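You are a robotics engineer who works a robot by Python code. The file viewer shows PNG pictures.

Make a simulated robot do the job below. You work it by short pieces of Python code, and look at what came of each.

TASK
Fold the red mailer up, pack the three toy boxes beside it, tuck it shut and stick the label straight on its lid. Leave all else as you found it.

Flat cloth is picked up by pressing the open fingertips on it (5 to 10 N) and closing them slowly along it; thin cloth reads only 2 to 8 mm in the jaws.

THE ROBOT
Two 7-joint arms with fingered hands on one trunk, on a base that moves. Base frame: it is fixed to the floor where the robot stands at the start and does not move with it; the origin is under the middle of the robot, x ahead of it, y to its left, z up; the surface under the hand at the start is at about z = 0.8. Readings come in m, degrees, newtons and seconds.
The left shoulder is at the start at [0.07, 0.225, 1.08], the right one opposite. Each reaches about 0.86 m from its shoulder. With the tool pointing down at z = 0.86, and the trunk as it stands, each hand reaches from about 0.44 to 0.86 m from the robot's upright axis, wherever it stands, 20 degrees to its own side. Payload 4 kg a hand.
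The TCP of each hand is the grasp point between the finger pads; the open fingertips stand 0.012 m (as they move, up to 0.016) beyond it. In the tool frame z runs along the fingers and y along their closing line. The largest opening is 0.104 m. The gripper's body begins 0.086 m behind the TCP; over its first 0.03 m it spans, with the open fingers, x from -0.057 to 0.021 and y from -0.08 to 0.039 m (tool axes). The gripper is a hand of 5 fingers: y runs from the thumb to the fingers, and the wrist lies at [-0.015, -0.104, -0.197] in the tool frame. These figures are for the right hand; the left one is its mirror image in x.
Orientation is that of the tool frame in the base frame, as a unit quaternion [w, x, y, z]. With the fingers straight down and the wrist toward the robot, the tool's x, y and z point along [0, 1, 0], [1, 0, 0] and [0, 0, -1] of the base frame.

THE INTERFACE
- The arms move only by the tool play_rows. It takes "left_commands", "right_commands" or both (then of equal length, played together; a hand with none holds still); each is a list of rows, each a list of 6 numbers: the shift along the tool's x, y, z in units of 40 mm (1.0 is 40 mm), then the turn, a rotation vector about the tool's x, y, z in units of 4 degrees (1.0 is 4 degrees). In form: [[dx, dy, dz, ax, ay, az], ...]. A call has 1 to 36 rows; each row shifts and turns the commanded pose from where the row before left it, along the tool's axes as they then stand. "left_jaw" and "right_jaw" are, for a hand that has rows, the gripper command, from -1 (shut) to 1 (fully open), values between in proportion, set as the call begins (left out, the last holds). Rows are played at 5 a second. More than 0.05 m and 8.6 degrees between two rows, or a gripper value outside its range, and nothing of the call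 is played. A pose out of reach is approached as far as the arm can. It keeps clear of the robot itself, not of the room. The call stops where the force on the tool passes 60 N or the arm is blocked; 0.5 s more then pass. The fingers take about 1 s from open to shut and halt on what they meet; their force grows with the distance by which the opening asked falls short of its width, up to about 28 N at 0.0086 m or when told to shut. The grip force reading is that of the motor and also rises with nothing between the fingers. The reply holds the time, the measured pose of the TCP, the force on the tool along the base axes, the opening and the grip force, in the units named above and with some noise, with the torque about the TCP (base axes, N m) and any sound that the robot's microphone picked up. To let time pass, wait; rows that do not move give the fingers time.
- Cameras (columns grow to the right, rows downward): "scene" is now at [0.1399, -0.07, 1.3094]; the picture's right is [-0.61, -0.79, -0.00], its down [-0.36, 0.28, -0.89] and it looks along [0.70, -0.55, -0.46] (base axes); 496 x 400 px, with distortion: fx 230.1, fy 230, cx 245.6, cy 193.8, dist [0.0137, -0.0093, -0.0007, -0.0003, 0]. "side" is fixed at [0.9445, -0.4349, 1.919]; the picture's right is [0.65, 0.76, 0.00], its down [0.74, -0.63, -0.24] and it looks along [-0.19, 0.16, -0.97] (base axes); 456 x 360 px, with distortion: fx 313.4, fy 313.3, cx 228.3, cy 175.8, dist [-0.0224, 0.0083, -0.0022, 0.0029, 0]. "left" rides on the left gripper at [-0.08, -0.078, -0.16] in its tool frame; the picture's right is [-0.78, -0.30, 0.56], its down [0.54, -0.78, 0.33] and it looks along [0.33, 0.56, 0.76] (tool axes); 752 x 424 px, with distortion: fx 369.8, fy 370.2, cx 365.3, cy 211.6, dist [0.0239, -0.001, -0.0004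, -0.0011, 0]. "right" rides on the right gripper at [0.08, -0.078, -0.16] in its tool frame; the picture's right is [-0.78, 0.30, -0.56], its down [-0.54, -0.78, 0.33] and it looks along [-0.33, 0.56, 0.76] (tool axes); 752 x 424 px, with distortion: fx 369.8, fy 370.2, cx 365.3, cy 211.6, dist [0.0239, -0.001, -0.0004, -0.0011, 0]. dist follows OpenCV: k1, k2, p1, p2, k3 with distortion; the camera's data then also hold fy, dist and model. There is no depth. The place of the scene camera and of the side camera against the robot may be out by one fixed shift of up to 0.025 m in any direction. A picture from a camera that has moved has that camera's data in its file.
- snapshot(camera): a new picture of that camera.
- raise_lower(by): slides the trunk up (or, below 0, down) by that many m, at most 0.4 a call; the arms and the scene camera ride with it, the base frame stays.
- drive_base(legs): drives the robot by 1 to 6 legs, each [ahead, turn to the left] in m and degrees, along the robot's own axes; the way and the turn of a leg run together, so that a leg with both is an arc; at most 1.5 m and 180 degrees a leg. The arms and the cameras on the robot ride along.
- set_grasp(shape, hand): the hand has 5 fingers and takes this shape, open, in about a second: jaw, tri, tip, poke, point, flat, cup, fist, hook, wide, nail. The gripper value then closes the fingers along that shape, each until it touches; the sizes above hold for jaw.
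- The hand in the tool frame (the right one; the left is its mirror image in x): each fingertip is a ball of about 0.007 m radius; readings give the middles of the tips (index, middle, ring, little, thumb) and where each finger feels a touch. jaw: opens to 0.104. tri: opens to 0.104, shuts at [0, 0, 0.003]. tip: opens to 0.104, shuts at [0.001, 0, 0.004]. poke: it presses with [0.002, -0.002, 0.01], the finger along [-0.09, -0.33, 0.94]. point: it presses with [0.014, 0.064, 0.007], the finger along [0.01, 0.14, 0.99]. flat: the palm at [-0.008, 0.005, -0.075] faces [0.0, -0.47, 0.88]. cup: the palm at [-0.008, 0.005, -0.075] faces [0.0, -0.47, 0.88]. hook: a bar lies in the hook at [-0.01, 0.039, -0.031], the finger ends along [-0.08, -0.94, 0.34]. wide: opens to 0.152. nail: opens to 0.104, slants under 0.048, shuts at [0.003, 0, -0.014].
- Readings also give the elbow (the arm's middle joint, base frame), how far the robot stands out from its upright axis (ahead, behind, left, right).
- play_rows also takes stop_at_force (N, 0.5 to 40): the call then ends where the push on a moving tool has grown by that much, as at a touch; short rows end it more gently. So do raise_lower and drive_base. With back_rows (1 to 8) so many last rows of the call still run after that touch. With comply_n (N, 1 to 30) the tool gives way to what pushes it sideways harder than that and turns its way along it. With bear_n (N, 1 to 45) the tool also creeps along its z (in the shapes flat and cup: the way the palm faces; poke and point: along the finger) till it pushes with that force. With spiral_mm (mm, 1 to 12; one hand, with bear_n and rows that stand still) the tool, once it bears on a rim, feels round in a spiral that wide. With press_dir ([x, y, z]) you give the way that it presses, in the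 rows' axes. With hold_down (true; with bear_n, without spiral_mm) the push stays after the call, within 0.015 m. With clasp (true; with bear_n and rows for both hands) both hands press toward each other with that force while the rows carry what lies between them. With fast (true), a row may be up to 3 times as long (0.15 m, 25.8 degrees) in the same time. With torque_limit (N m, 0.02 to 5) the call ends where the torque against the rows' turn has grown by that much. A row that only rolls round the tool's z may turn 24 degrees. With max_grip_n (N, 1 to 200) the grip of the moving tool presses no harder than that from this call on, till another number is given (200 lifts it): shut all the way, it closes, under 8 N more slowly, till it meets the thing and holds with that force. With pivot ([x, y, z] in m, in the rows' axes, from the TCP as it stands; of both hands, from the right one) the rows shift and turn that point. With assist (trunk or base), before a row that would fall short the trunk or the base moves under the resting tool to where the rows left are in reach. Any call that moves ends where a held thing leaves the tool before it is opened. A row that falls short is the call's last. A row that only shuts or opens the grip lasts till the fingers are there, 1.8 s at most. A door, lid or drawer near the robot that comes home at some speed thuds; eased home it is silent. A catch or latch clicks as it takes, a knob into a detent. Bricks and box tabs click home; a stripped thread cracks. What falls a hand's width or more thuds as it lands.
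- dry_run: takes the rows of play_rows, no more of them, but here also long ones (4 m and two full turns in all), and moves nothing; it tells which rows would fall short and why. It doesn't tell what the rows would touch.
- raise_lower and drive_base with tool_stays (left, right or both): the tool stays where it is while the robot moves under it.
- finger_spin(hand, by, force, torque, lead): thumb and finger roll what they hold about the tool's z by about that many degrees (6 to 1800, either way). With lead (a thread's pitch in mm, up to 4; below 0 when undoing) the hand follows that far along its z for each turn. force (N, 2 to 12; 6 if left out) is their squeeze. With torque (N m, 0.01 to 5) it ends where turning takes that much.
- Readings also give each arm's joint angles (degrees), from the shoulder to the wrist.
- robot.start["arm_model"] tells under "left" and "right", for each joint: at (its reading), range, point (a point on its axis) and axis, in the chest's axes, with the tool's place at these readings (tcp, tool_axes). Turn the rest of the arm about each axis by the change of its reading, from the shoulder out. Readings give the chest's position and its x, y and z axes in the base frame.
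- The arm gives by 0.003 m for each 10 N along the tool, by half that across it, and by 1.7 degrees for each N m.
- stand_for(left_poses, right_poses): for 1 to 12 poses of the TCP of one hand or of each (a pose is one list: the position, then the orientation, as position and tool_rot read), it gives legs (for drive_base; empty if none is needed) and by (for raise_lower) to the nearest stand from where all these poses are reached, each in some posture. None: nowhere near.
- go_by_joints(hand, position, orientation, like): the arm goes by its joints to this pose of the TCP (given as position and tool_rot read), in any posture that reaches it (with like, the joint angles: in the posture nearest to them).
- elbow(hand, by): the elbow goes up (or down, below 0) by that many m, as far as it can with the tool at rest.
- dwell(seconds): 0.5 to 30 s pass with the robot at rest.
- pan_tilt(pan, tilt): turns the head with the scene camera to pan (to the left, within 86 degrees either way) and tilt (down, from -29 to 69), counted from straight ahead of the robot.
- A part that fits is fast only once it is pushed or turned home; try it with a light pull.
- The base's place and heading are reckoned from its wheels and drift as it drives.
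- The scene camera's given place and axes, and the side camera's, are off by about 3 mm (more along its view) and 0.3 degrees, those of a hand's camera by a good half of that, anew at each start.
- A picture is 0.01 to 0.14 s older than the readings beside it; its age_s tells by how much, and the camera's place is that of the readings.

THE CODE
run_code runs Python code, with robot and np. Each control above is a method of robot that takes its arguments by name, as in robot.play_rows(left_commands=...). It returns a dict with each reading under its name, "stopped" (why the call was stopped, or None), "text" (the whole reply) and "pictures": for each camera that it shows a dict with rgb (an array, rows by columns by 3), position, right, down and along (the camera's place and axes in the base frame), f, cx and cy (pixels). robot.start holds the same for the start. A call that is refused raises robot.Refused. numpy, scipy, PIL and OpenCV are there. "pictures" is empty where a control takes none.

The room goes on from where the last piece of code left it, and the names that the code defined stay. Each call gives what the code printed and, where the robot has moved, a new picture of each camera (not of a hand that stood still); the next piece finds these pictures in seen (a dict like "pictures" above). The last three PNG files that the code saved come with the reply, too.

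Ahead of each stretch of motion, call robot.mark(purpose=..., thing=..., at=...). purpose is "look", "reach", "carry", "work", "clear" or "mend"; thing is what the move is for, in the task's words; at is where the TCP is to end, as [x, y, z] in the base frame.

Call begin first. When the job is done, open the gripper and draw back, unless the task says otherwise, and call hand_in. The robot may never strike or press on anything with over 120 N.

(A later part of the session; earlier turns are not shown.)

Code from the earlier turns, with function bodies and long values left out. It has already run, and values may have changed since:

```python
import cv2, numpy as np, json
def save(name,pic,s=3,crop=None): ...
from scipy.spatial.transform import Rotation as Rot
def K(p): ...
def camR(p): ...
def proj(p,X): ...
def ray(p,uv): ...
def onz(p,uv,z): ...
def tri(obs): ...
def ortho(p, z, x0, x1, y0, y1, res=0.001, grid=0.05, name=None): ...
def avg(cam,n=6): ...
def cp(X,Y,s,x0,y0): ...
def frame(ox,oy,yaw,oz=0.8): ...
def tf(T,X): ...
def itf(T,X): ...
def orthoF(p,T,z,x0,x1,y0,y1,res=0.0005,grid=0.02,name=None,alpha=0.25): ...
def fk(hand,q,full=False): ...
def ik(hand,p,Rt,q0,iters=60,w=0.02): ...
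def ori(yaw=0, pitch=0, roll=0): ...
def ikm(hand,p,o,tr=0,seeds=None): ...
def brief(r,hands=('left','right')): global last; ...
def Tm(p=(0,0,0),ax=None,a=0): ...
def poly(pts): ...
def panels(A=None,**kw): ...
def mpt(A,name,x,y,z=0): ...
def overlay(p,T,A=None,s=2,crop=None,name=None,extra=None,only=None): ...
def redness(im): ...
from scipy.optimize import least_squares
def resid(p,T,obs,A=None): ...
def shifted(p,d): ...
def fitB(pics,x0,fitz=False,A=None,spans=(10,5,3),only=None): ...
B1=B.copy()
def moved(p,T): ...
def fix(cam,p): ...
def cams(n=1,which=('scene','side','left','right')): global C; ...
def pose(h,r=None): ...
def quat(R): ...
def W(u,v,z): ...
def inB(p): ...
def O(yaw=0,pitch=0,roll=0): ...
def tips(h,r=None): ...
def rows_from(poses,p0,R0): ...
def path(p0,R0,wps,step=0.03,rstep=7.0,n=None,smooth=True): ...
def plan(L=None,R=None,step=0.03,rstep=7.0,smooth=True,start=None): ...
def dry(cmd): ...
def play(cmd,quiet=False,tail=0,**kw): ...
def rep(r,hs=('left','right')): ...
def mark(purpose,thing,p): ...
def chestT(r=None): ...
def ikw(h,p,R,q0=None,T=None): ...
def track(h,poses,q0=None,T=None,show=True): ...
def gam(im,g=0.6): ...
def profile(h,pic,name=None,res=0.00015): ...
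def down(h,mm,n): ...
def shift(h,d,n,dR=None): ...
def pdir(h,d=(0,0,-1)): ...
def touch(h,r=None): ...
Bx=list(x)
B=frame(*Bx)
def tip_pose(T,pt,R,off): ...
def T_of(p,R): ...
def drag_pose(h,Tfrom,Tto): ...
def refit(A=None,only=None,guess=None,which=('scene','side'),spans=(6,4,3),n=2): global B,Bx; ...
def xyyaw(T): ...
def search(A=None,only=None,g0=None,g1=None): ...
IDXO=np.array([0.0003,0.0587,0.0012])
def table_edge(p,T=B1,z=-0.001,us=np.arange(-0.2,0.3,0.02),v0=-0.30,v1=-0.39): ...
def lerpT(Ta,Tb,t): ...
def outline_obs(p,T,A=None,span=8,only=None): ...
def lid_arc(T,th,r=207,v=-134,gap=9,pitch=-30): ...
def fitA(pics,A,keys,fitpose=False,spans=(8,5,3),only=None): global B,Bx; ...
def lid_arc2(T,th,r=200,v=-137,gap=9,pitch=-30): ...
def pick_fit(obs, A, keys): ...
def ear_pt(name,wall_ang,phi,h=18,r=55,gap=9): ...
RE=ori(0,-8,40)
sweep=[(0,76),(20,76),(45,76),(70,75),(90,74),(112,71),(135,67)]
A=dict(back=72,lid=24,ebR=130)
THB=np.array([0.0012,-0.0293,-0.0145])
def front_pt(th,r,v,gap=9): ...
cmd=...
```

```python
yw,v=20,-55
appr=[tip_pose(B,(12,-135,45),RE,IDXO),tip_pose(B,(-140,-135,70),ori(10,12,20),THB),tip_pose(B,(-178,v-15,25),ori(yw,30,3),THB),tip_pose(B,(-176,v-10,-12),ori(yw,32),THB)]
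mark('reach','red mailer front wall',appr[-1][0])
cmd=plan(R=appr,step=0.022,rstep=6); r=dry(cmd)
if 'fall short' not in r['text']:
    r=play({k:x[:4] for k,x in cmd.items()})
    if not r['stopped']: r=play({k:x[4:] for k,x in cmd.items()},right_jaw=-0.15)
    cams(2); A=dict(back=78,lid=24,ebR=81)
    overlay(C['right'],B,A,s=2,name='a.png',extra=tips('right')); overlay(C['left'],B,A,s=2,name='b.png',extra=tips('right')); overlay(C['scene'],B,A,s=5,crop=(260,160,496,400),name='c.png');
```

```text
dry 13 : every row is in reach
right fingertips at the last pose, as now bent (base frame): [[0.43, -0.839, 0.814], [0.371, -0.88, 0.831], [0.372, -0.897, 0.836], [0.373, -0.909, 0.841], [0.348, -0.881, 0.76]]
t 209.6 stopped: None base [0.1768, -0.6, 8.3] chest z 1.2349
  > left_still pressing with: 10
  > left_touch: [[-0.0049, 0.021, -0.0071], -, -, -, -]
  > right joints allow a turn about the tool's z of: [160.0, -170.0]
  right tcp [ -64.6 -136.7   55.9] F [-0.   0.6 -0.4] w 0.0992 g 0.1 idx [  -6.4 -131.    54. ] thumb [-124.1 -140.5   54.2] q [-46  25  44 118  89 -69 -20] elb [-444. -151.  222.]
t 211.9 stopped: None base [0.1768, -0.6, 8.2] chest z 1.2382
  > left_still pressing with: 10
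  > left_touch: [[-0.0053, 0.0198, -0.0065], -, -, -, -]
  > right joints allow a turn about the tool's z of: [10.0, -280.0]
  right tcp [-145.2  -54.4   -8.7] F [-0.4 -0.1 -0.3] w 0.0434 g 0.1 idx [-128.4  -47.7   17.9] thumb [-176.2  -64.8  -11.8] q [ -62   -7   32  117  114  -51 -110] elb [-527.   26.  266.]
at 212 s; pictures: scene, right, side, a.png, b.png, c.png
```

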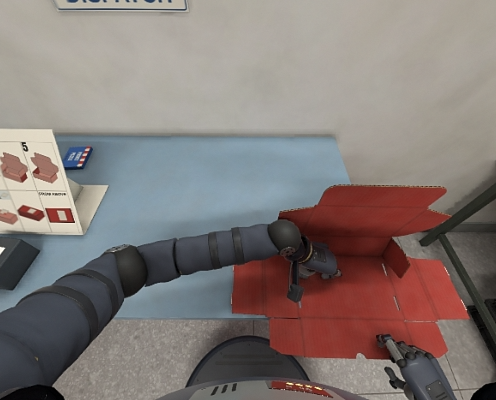

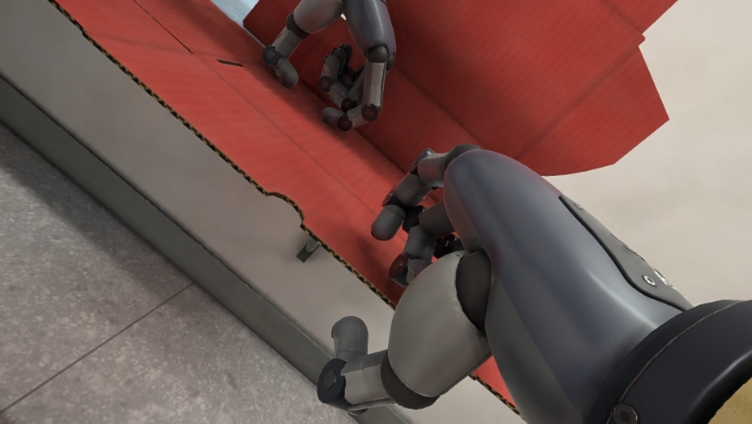

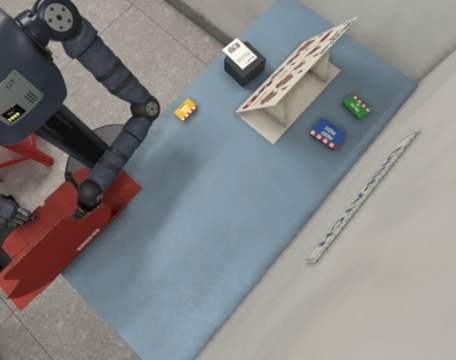

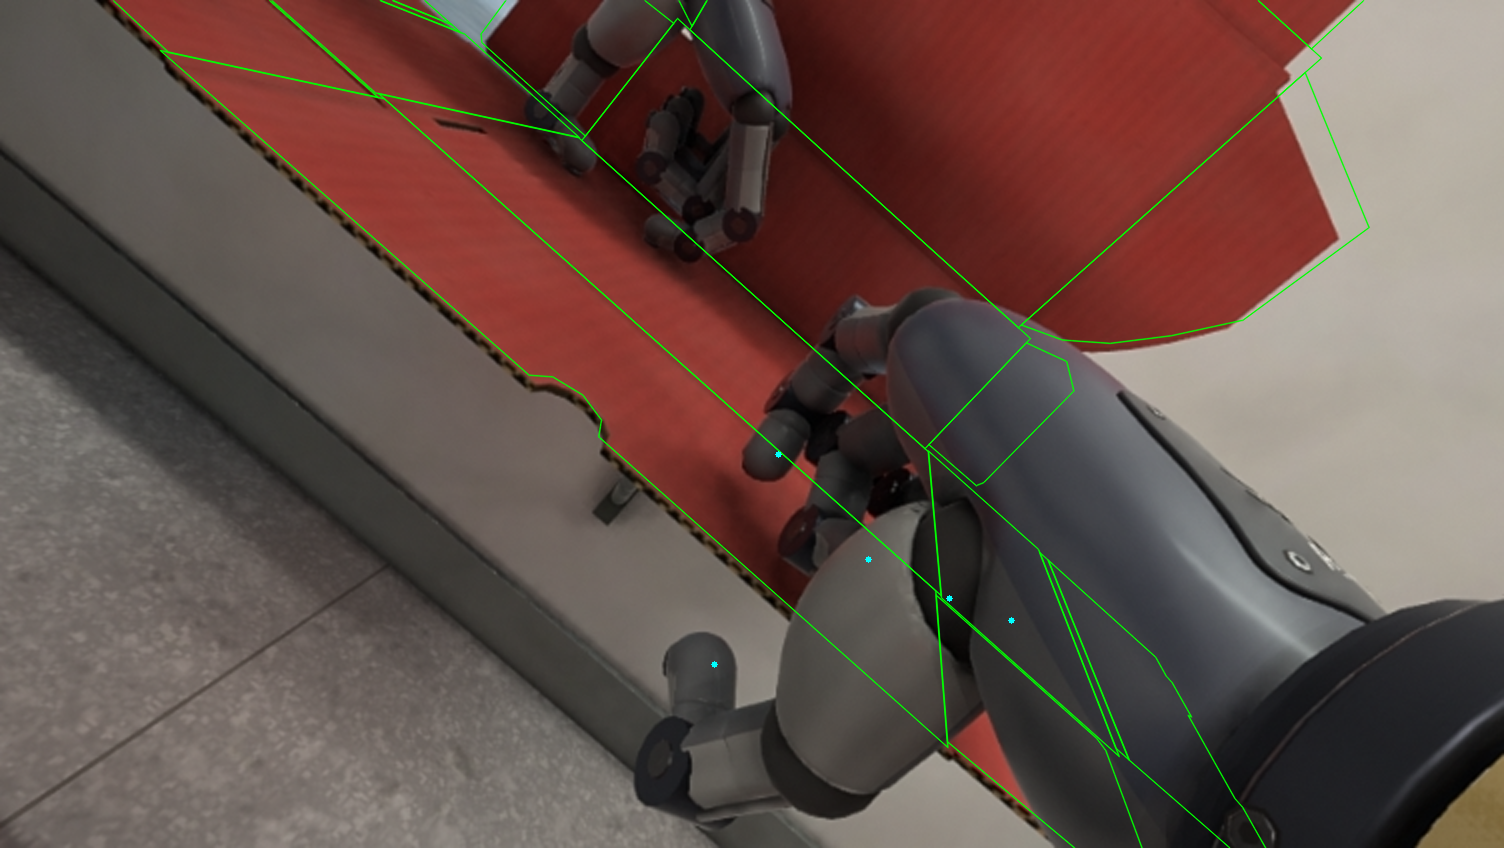

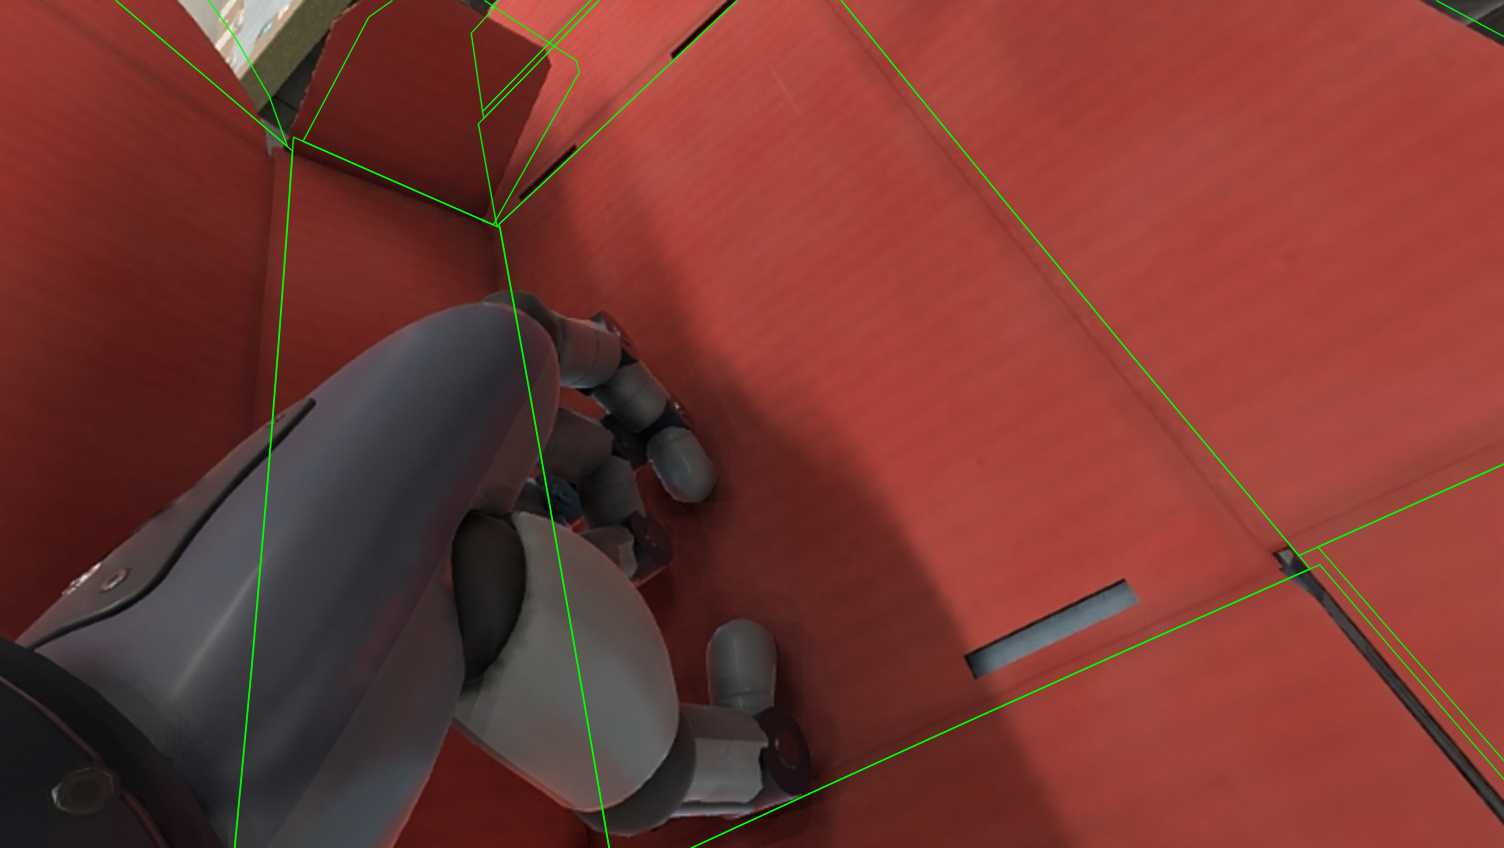

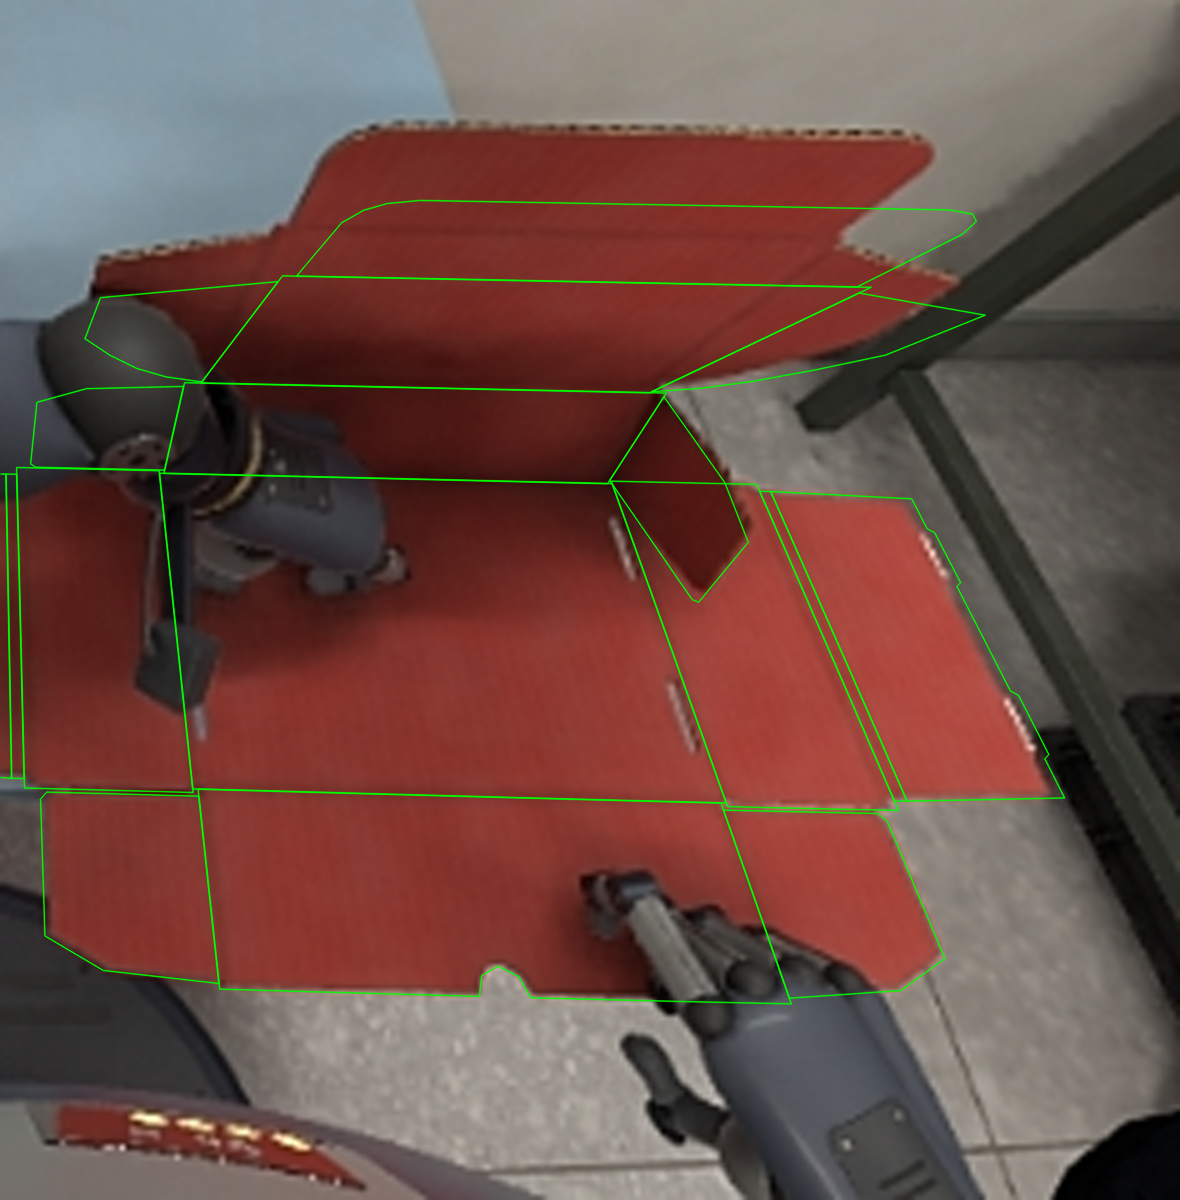

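```python
print(A)
print(B)
print(pose('left'),pose('right'))
```

```text
{'back': 78, 'lid': 24, 'ebR': 81}
[[ 0.99251752 -0.12210231  0.          0.52873109]
 [ 0.12210231  0.99251752  0.         -0.78703941]
 [ 0.          0.          1.          0.801     ]
 [ 0.          0.          0.          1.        ]]
(array([ 0.5408, -0.7157,  0.797 ]), array([[ 0.99254835,  0.12175503,  0.00484708],
       [ 0.12181104, -0.99245833, -0.01373105],
       [ 0.0031387 ,  0.01421916, -0.99989398]])) (array([ 0.3913, -0.8588,  0.7923]), array([[-4.49841528e-01,  7.56209113e-01,  4.75174049e-01],
       [ 8.93108142e-01,  3.80489888e-01,  2.39969356e-01],
       [ 6.68092865e-04,  5.32329994e-01, -8.46536669e-01]]))
at 212 s; pictures: none, as the robot has not moved
```

```python
cams(2)
overlay(C['scene'],B,A,s=2,name='scene_o.png')
save('right.png',C['right'],s=1.5)
overlay(C['side'],B,A,s=3,name='side_o.png')
```

```text
at 212 s; pictures: scene_o.png, right.png, side_o.png
```

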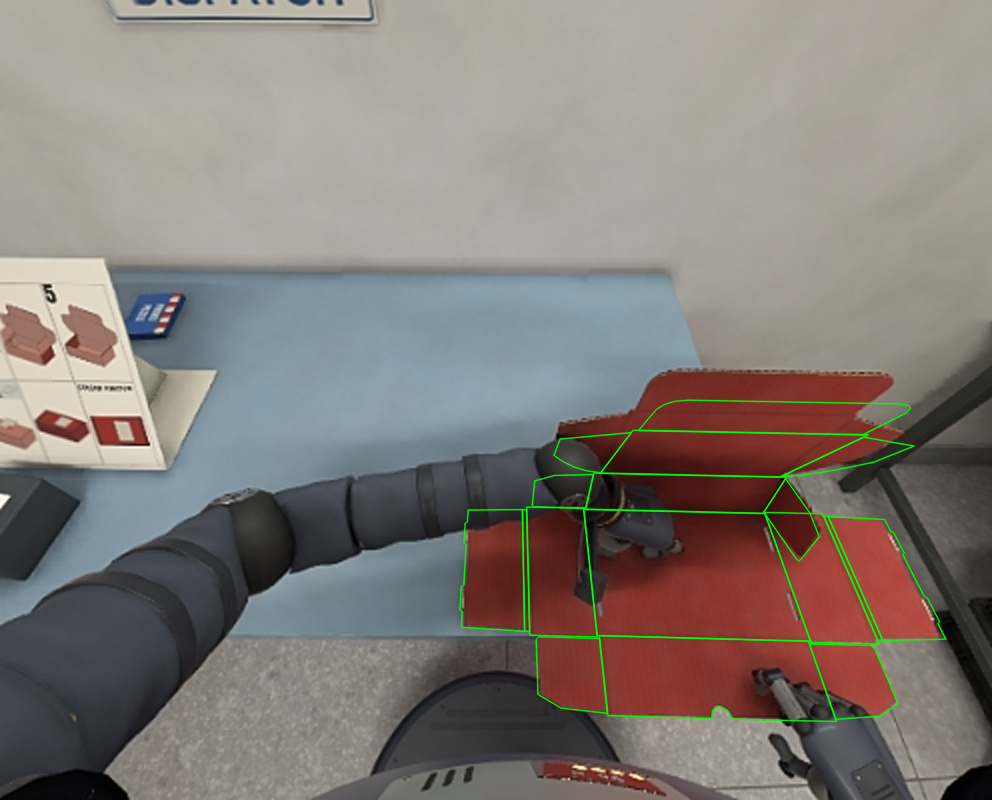

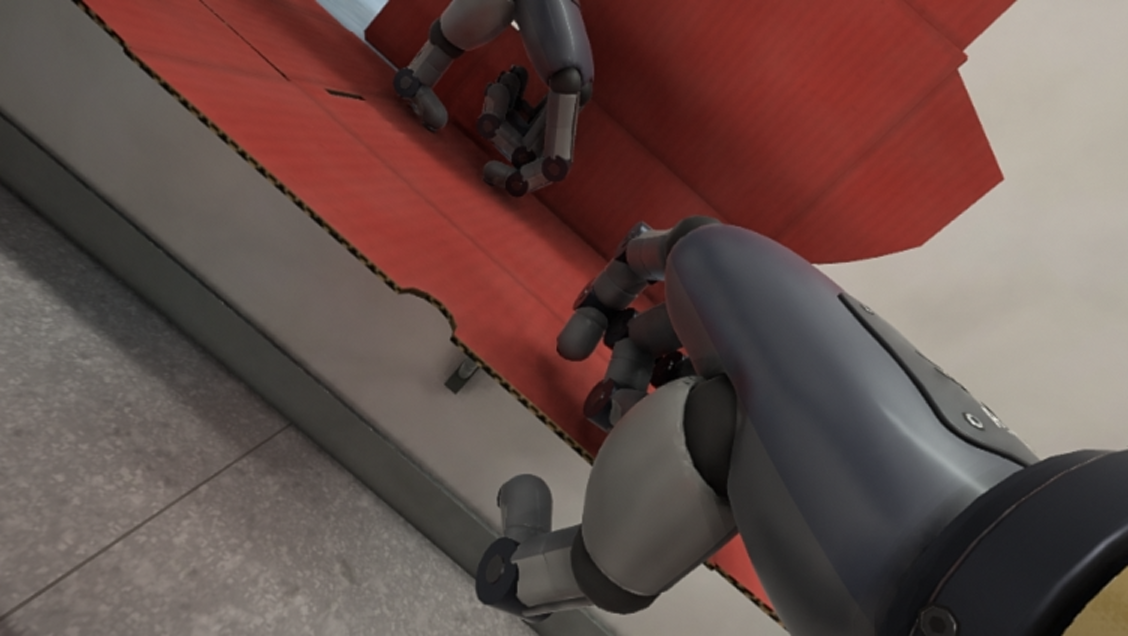

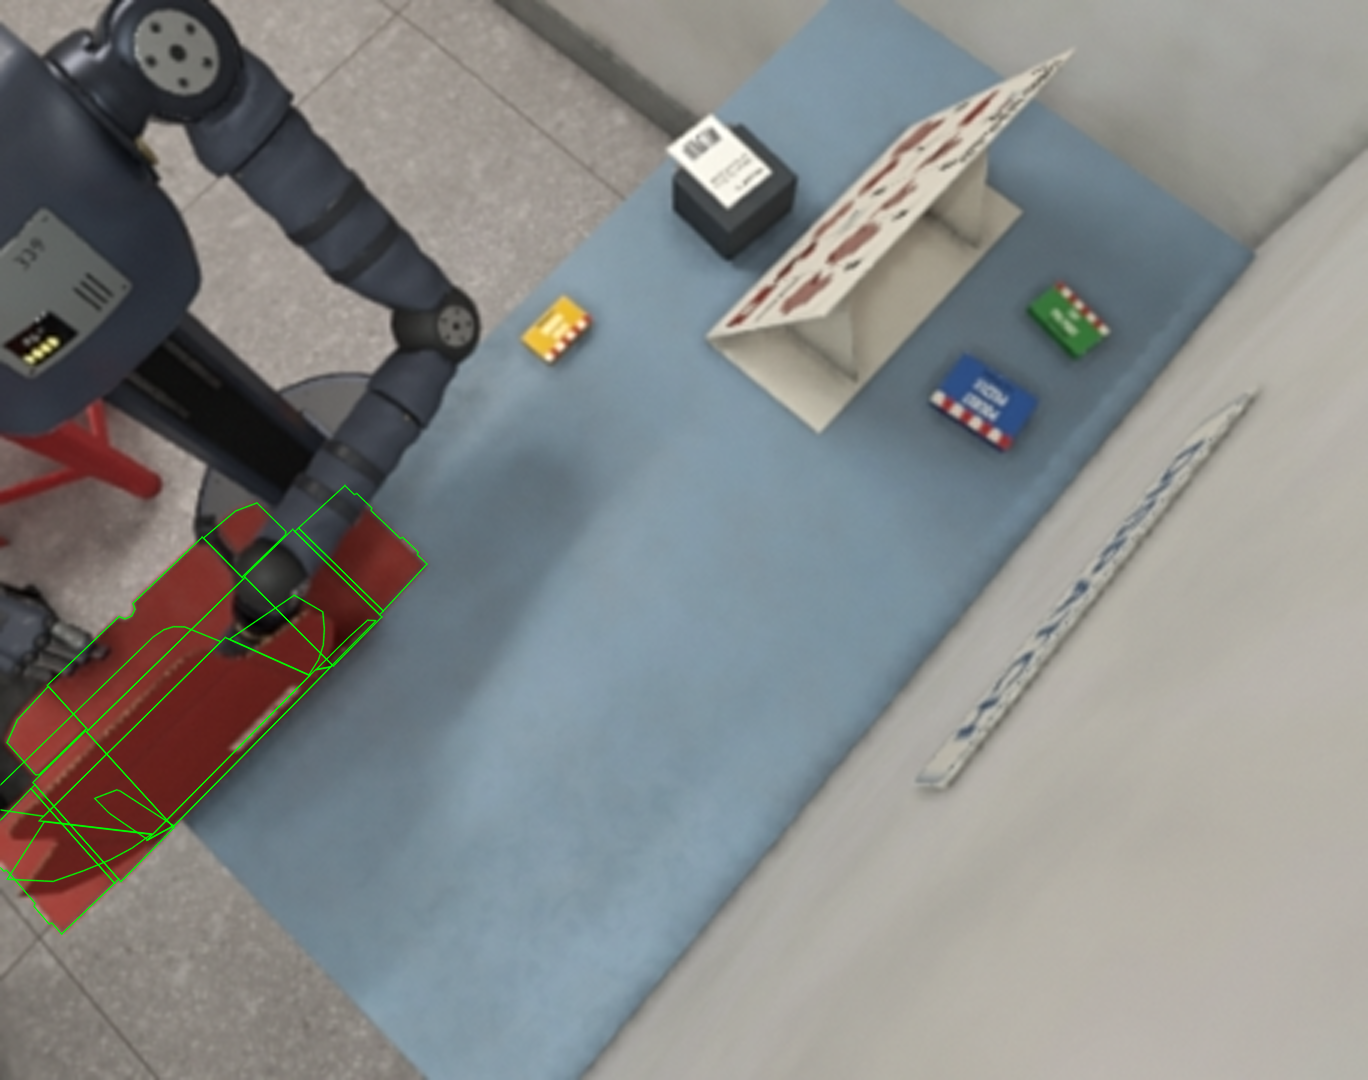

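```python
yw,v=20,-55
wps=[tip_pose(B,(-146,v,-12),ori(yw,32),THB)]+[tip_pose(B,front_pt(t,rr,v),ori(yw,p),THB) for t,rr,p in((10,66,32),(30,65,28),(55,65,22),(80,65,16),(105,64,10),(125,63,4),(140,62,0))]
mark('work','front wall of the red mailer',wps[-1][0])
cmd=plan(R=wps,step=0.012,rstep=4)
print(len(cmd['right_commands']))
r=play(cmd,tail=1)
cams(1)
overlay(C['scene'],B,dict(A,front=135),s=4,crop=(240,180,496,400),name='scene_o.png')
overlay(C['right'],B,dict(A,front=135),s=1.5,name='right.png')
overlay(C['left'],B,dict(A,front=135),s=1.5,name='left.png')
```

```text
16
t 215.5 stopped: None base [0.1768, -0.6, 8.2] chest z 1.2387
  > left_still pressing with: 10
  > left_touch: [[-0.0052, 0.0201, -0.0066], -, -, -, [-0.0005, -0.0257, -0.0076]]
  > right_touch: [-, -, -, -, [0.002, -0.0247, -0.0182]]
  > right joints allow a turn about the tool's z of: [40.0, -260.0]
  right tcp [ -8.  -45.5  32.6] F [-3.4 -0.2 -0.2] w 0.0433 g 0.0 idx [ 19.5 -34.7  45.3] thumb [-37.6 -53.9  48. ] q [-34  17  17 137  35 -70 -18] elb [-407. -103.  165.]
at 216 s; pictures: scene, right, side, scene_o.png, right.png, left.png
```

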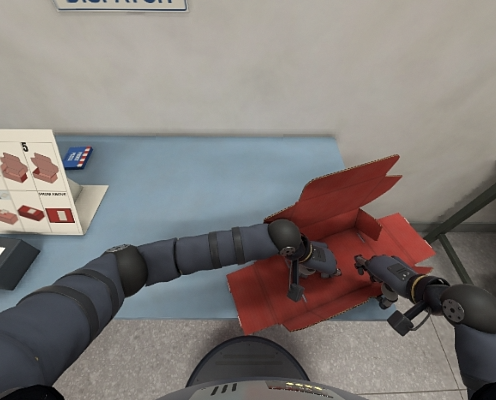

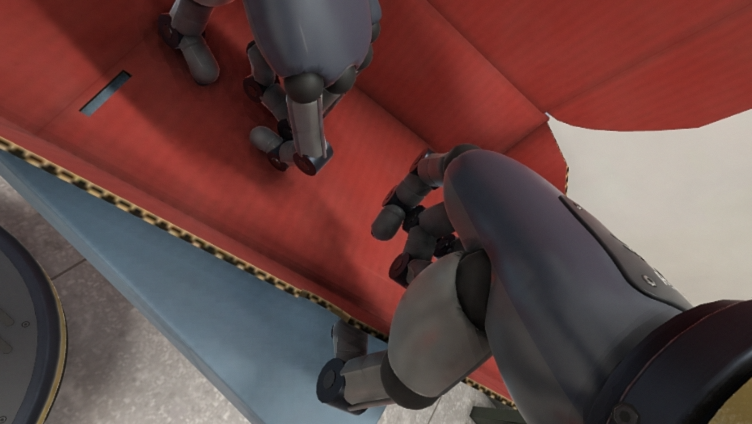

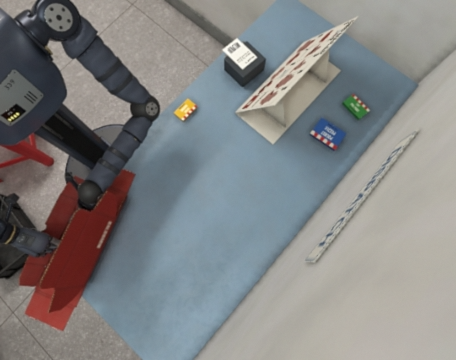

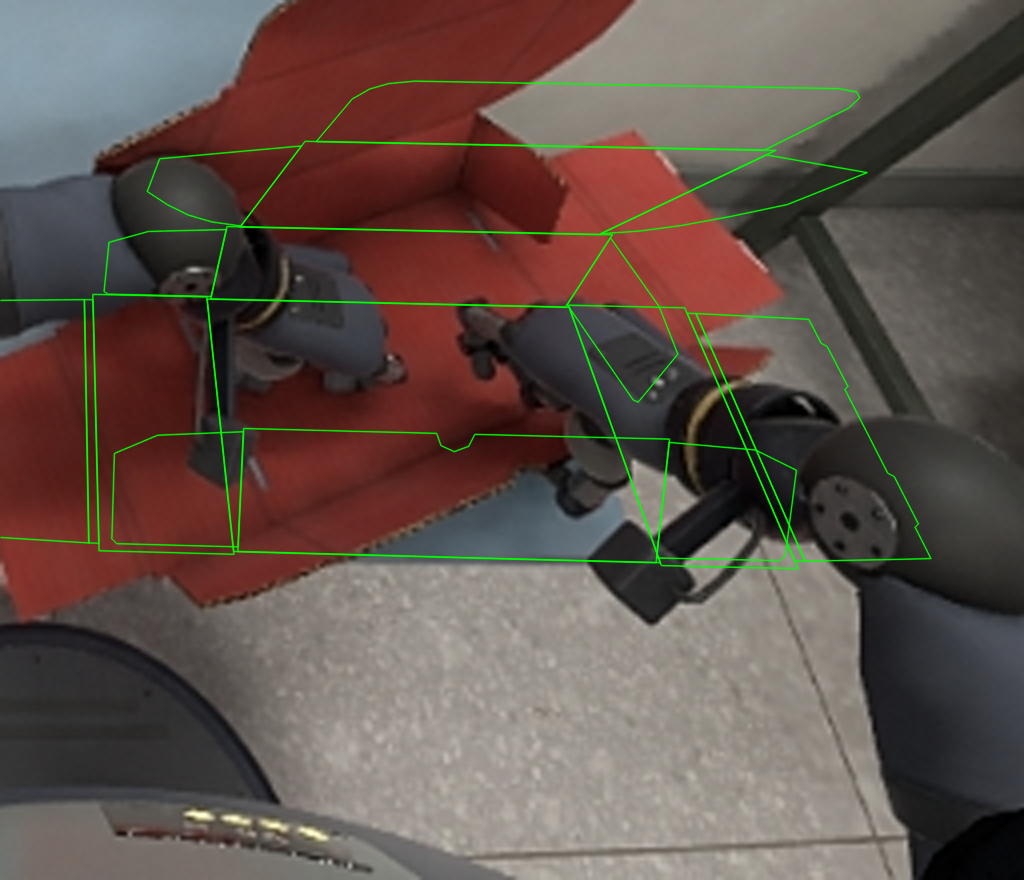

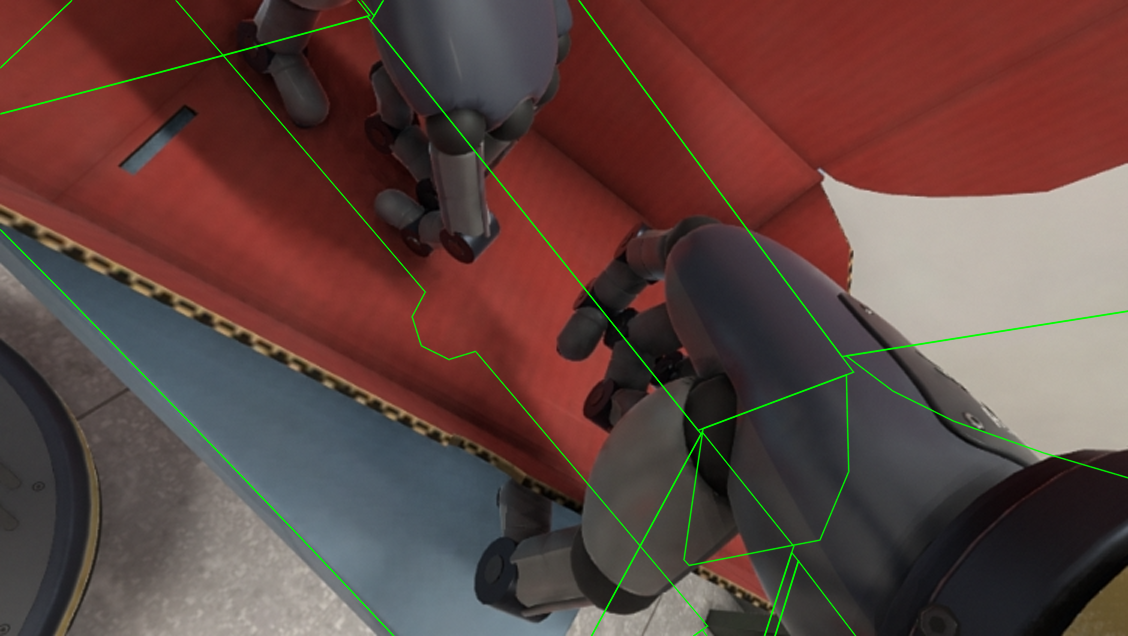

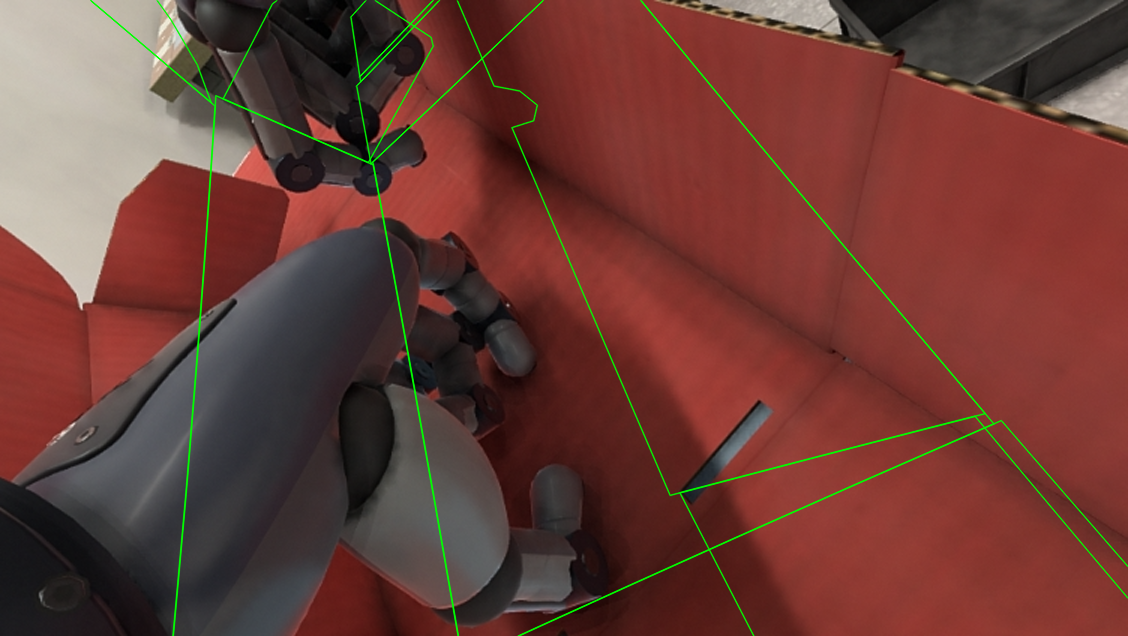

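```python
cams(2)
B_old=B.copy(); Bx_old=list(Bx)
# guess: rotation about the left TCP
c=pose('left')[0][:2]
def rot_guess(a):
    t=np.radians(a); Rm=np.array([[np.cos(t),-np.sin(t)],[np.sin(t),np.cos(t)]]); xy=c+Rm@(np.array(Bx_old[:2])-c); return [xy[0],xy[1],Bx_old[2]+a,0.801]
g=rot_guess(27); Bg_=frame(*g)
A1=dict(A,front=72,lid=15)
overlay(C['scene'],Bg_,A1,s=4,crop=(210,140,466,360),name='scene_o.png')
overlay(C['right'],Bg_,A1,s=1.5,name='right.png')
overlay(C['left'],Bg_,A1,s=1.5,name='left.png')
```

```text
at 216 s; pictures: scene_o.png, right.png, left.png
```

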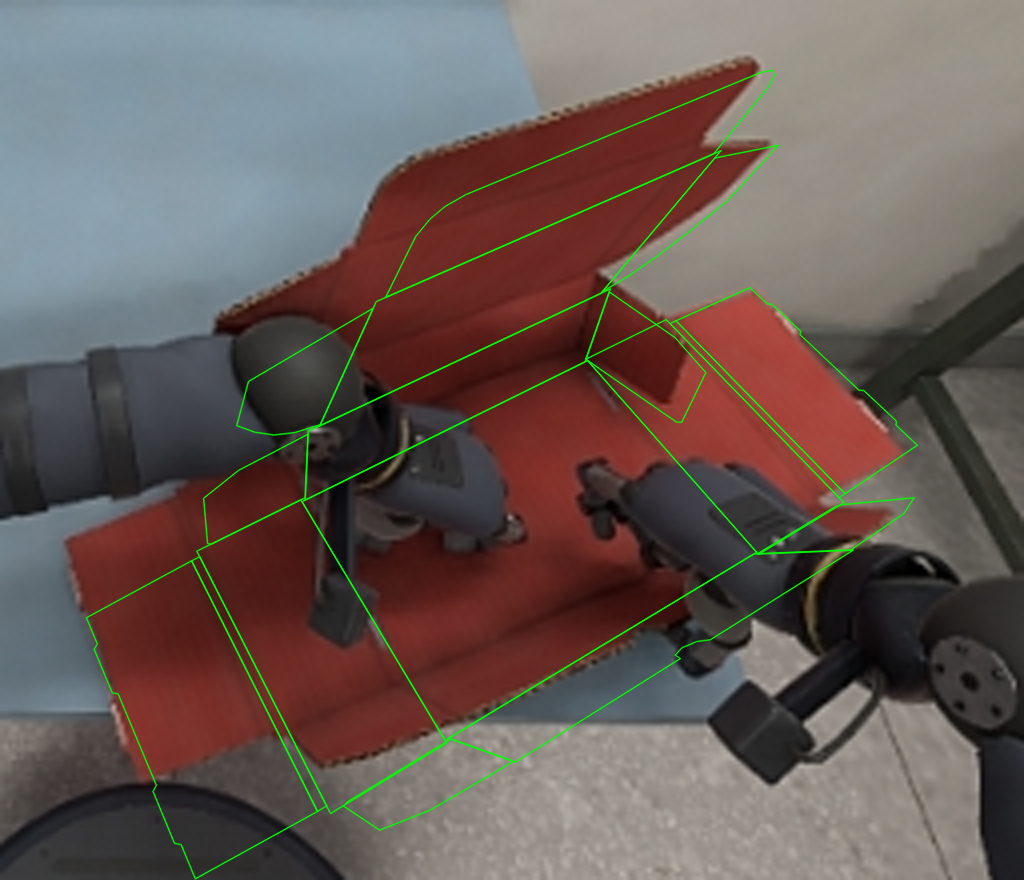

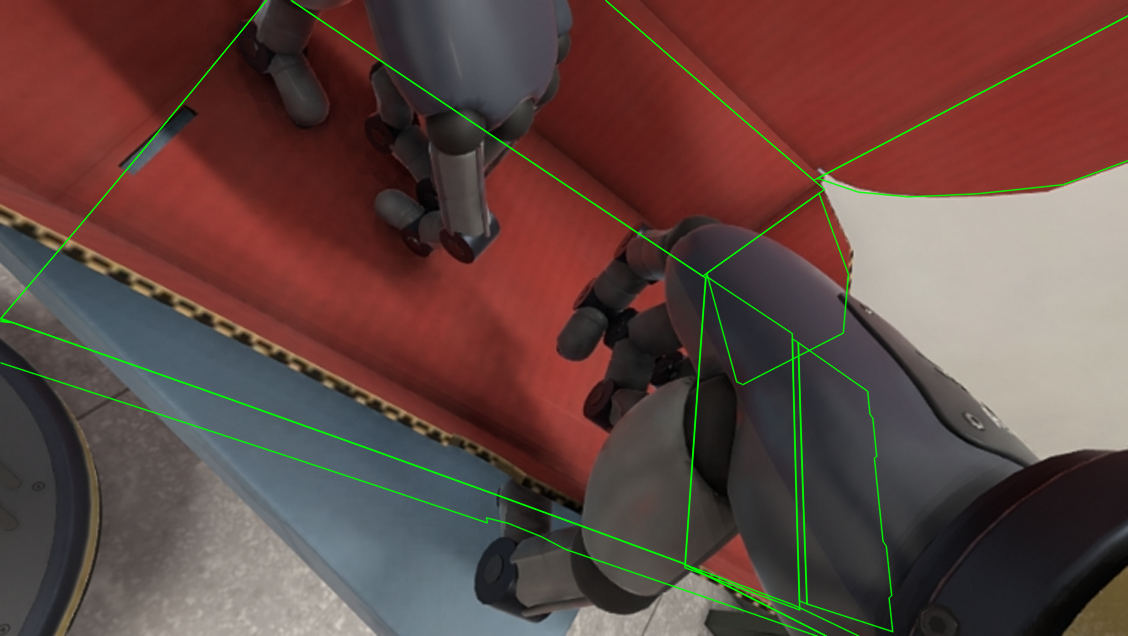

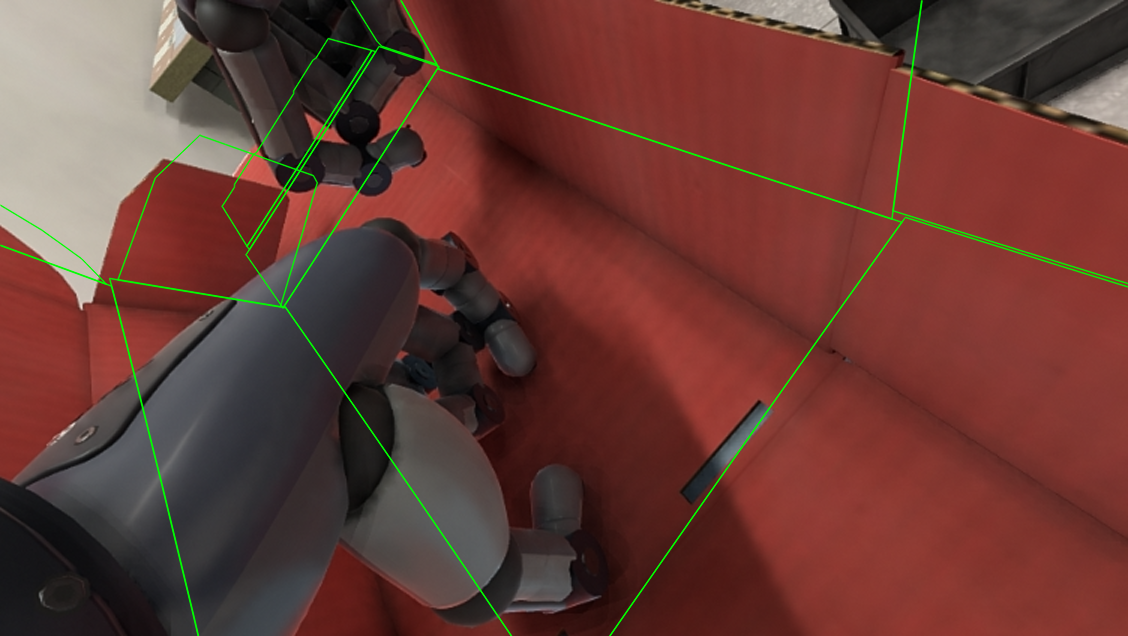

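```python
def pick6(obs,A,keys,T0,free6=True):
    def mk(y):
        T=T0.copy(); d=np.eye(4)
        if free6: d[:3,:3]=Rot.from_rotvec(np.radians(y[3:6])).as_matrix(); d[:3,3]=y[:3]/1000
        else: d[:3,:3]=Rot.from_rotvec(np.radians([0,0,y[5]])).as_matrix(); d[:2,3]=y[:2]/1000
        a=dict(A);a.update(zip(keys,y[6:])); return T@d,a
    def f(y):
        T,a=mk(y); pn=panels(a)
        return np.concatenate([proj(p,tf(T@pn[k][0],np.array([x,yy,0])/1000))[0]-uv for p,k,x,yy,uv in obs]+[y[:6]*1e-3])
    s=least_squares(f,np.array([0]*6+[A.get(k,0) for k in keys],float),loss='soft_l1',f_scale=2); T,a=mk(s.x)
    a={k:round(float(v),1) for k,v in a.items()}
    Tr=np.linalg.inv(B1)@T
    print('in B1',(Tr[:3,3]*1000).round(1),'ypr',Rot.from_matrix(Tr[:3,:3]).as_euler('ZYX',degrees=True).round(1),{k:a[k] for k in keys},'res',s.fun[:-6].round(1)); return T,a
def PX(c,r_,s=1,crop=(0,0)): return np.array([(c+0.5)/s-0.5+crop[0],(r_+0.5)/s-0.5+crop[1]])
L_,R_,S_=C['left'],C['right'],C['scene']; cr=(210,140)
obs=[(L_,'base',-79,124,PX(838,355,1.5)),(L_,'front',-77.5,123,PX(897,60,1.5)),(L_,'back',78.5,-123,PX(85,305,1.5)),(L_,'base',-57,120.5,PX(765,405,1.5)),(L_,'base',-26,120.5,PX(686,497,1.5)),
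(R_,'back',78.5,-123,PX(822,178,1.5)),(R_,'base',-57,120.5,PX(124,169,1.5)),(R_,'base',-26,120.5,PX(192,110,1.5)),
(S_,'iL',74,76,PX(66,541,4,cr)),(S_,'iL',-74,76,PX(143,781,4,cr)),(S_,'iR',74,-76,PX(750,290,4,cr)),(S_,'iR',-74,-76,PX(905,452,4,cr)),(S_,'back',78.5,-123,PX(598,272,4,cr)),
(S_,'dR',126,-68,PX(772,143,4,cr)),(S_,'dL',126,68,PX(216,325,4,cr)),(S_,'ebR',60,-75,PX(686,345,4,cr)),(S_,'ebR',3,-73,PX(670,401,4,cr))]
T6,A6=pick6(obs,A1,['front','back','lid','ebR'],Bg_)
T3,A3=pick6(obs,A1,['front','back','lid','ebR'],Bg_,False)
overlay(C['scene'],T6,A6,s=4,crop=(210,140,466,360),name='scene_o.png')
overlay(C['right'],T6,A6,s=1.5,name='right.png')
overlay(C['left'],T6,A6,s=1.5,name='left.png')
```

```text
in B1 [-128.3 -215.6   -2.5] ypr [21.2  0.3 -0.1] {'front': 64.6, 'back': 75.6, 'lid': 21.3, 'ebR': 77.1} res [-0.4 -2.   0.2  0.3  7.1  0.5  4.   2.3  7.7 -1.4  2.4 -1.9  6.8 -1.8
  1.6 -0.9  0.1 -0.   0.4  0.7  0.8 -0.9  0.6 -0.6  0.1 -1.   0.7 -0.6
  2.1 -0.7  1.4  0.5 -0.8  0.1]
in B1 [-129.  -215.3    0. ] ypr [20.8  0.   0. ] {'front': 66.0, 'back': 73.5, 'lid': 24.3, 'ebR': 80.0} res [ 0.5 -1.7 -1.2 -1.9  3.   0.3  3.7  2.8  6.2 -0.3  5.1 -3.7  4.9 -6.3
  0.8 -5.3 -0.2 -1.  -0.3  0.1  1.7 -0.7  1.4  0.1  0.3 -1.7  1.8 -0.5
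  2.4 -1.5  1.   0.1 -0.8  0.2]
at 216 s; pictures: scene_o.png, right.png, left.png
```

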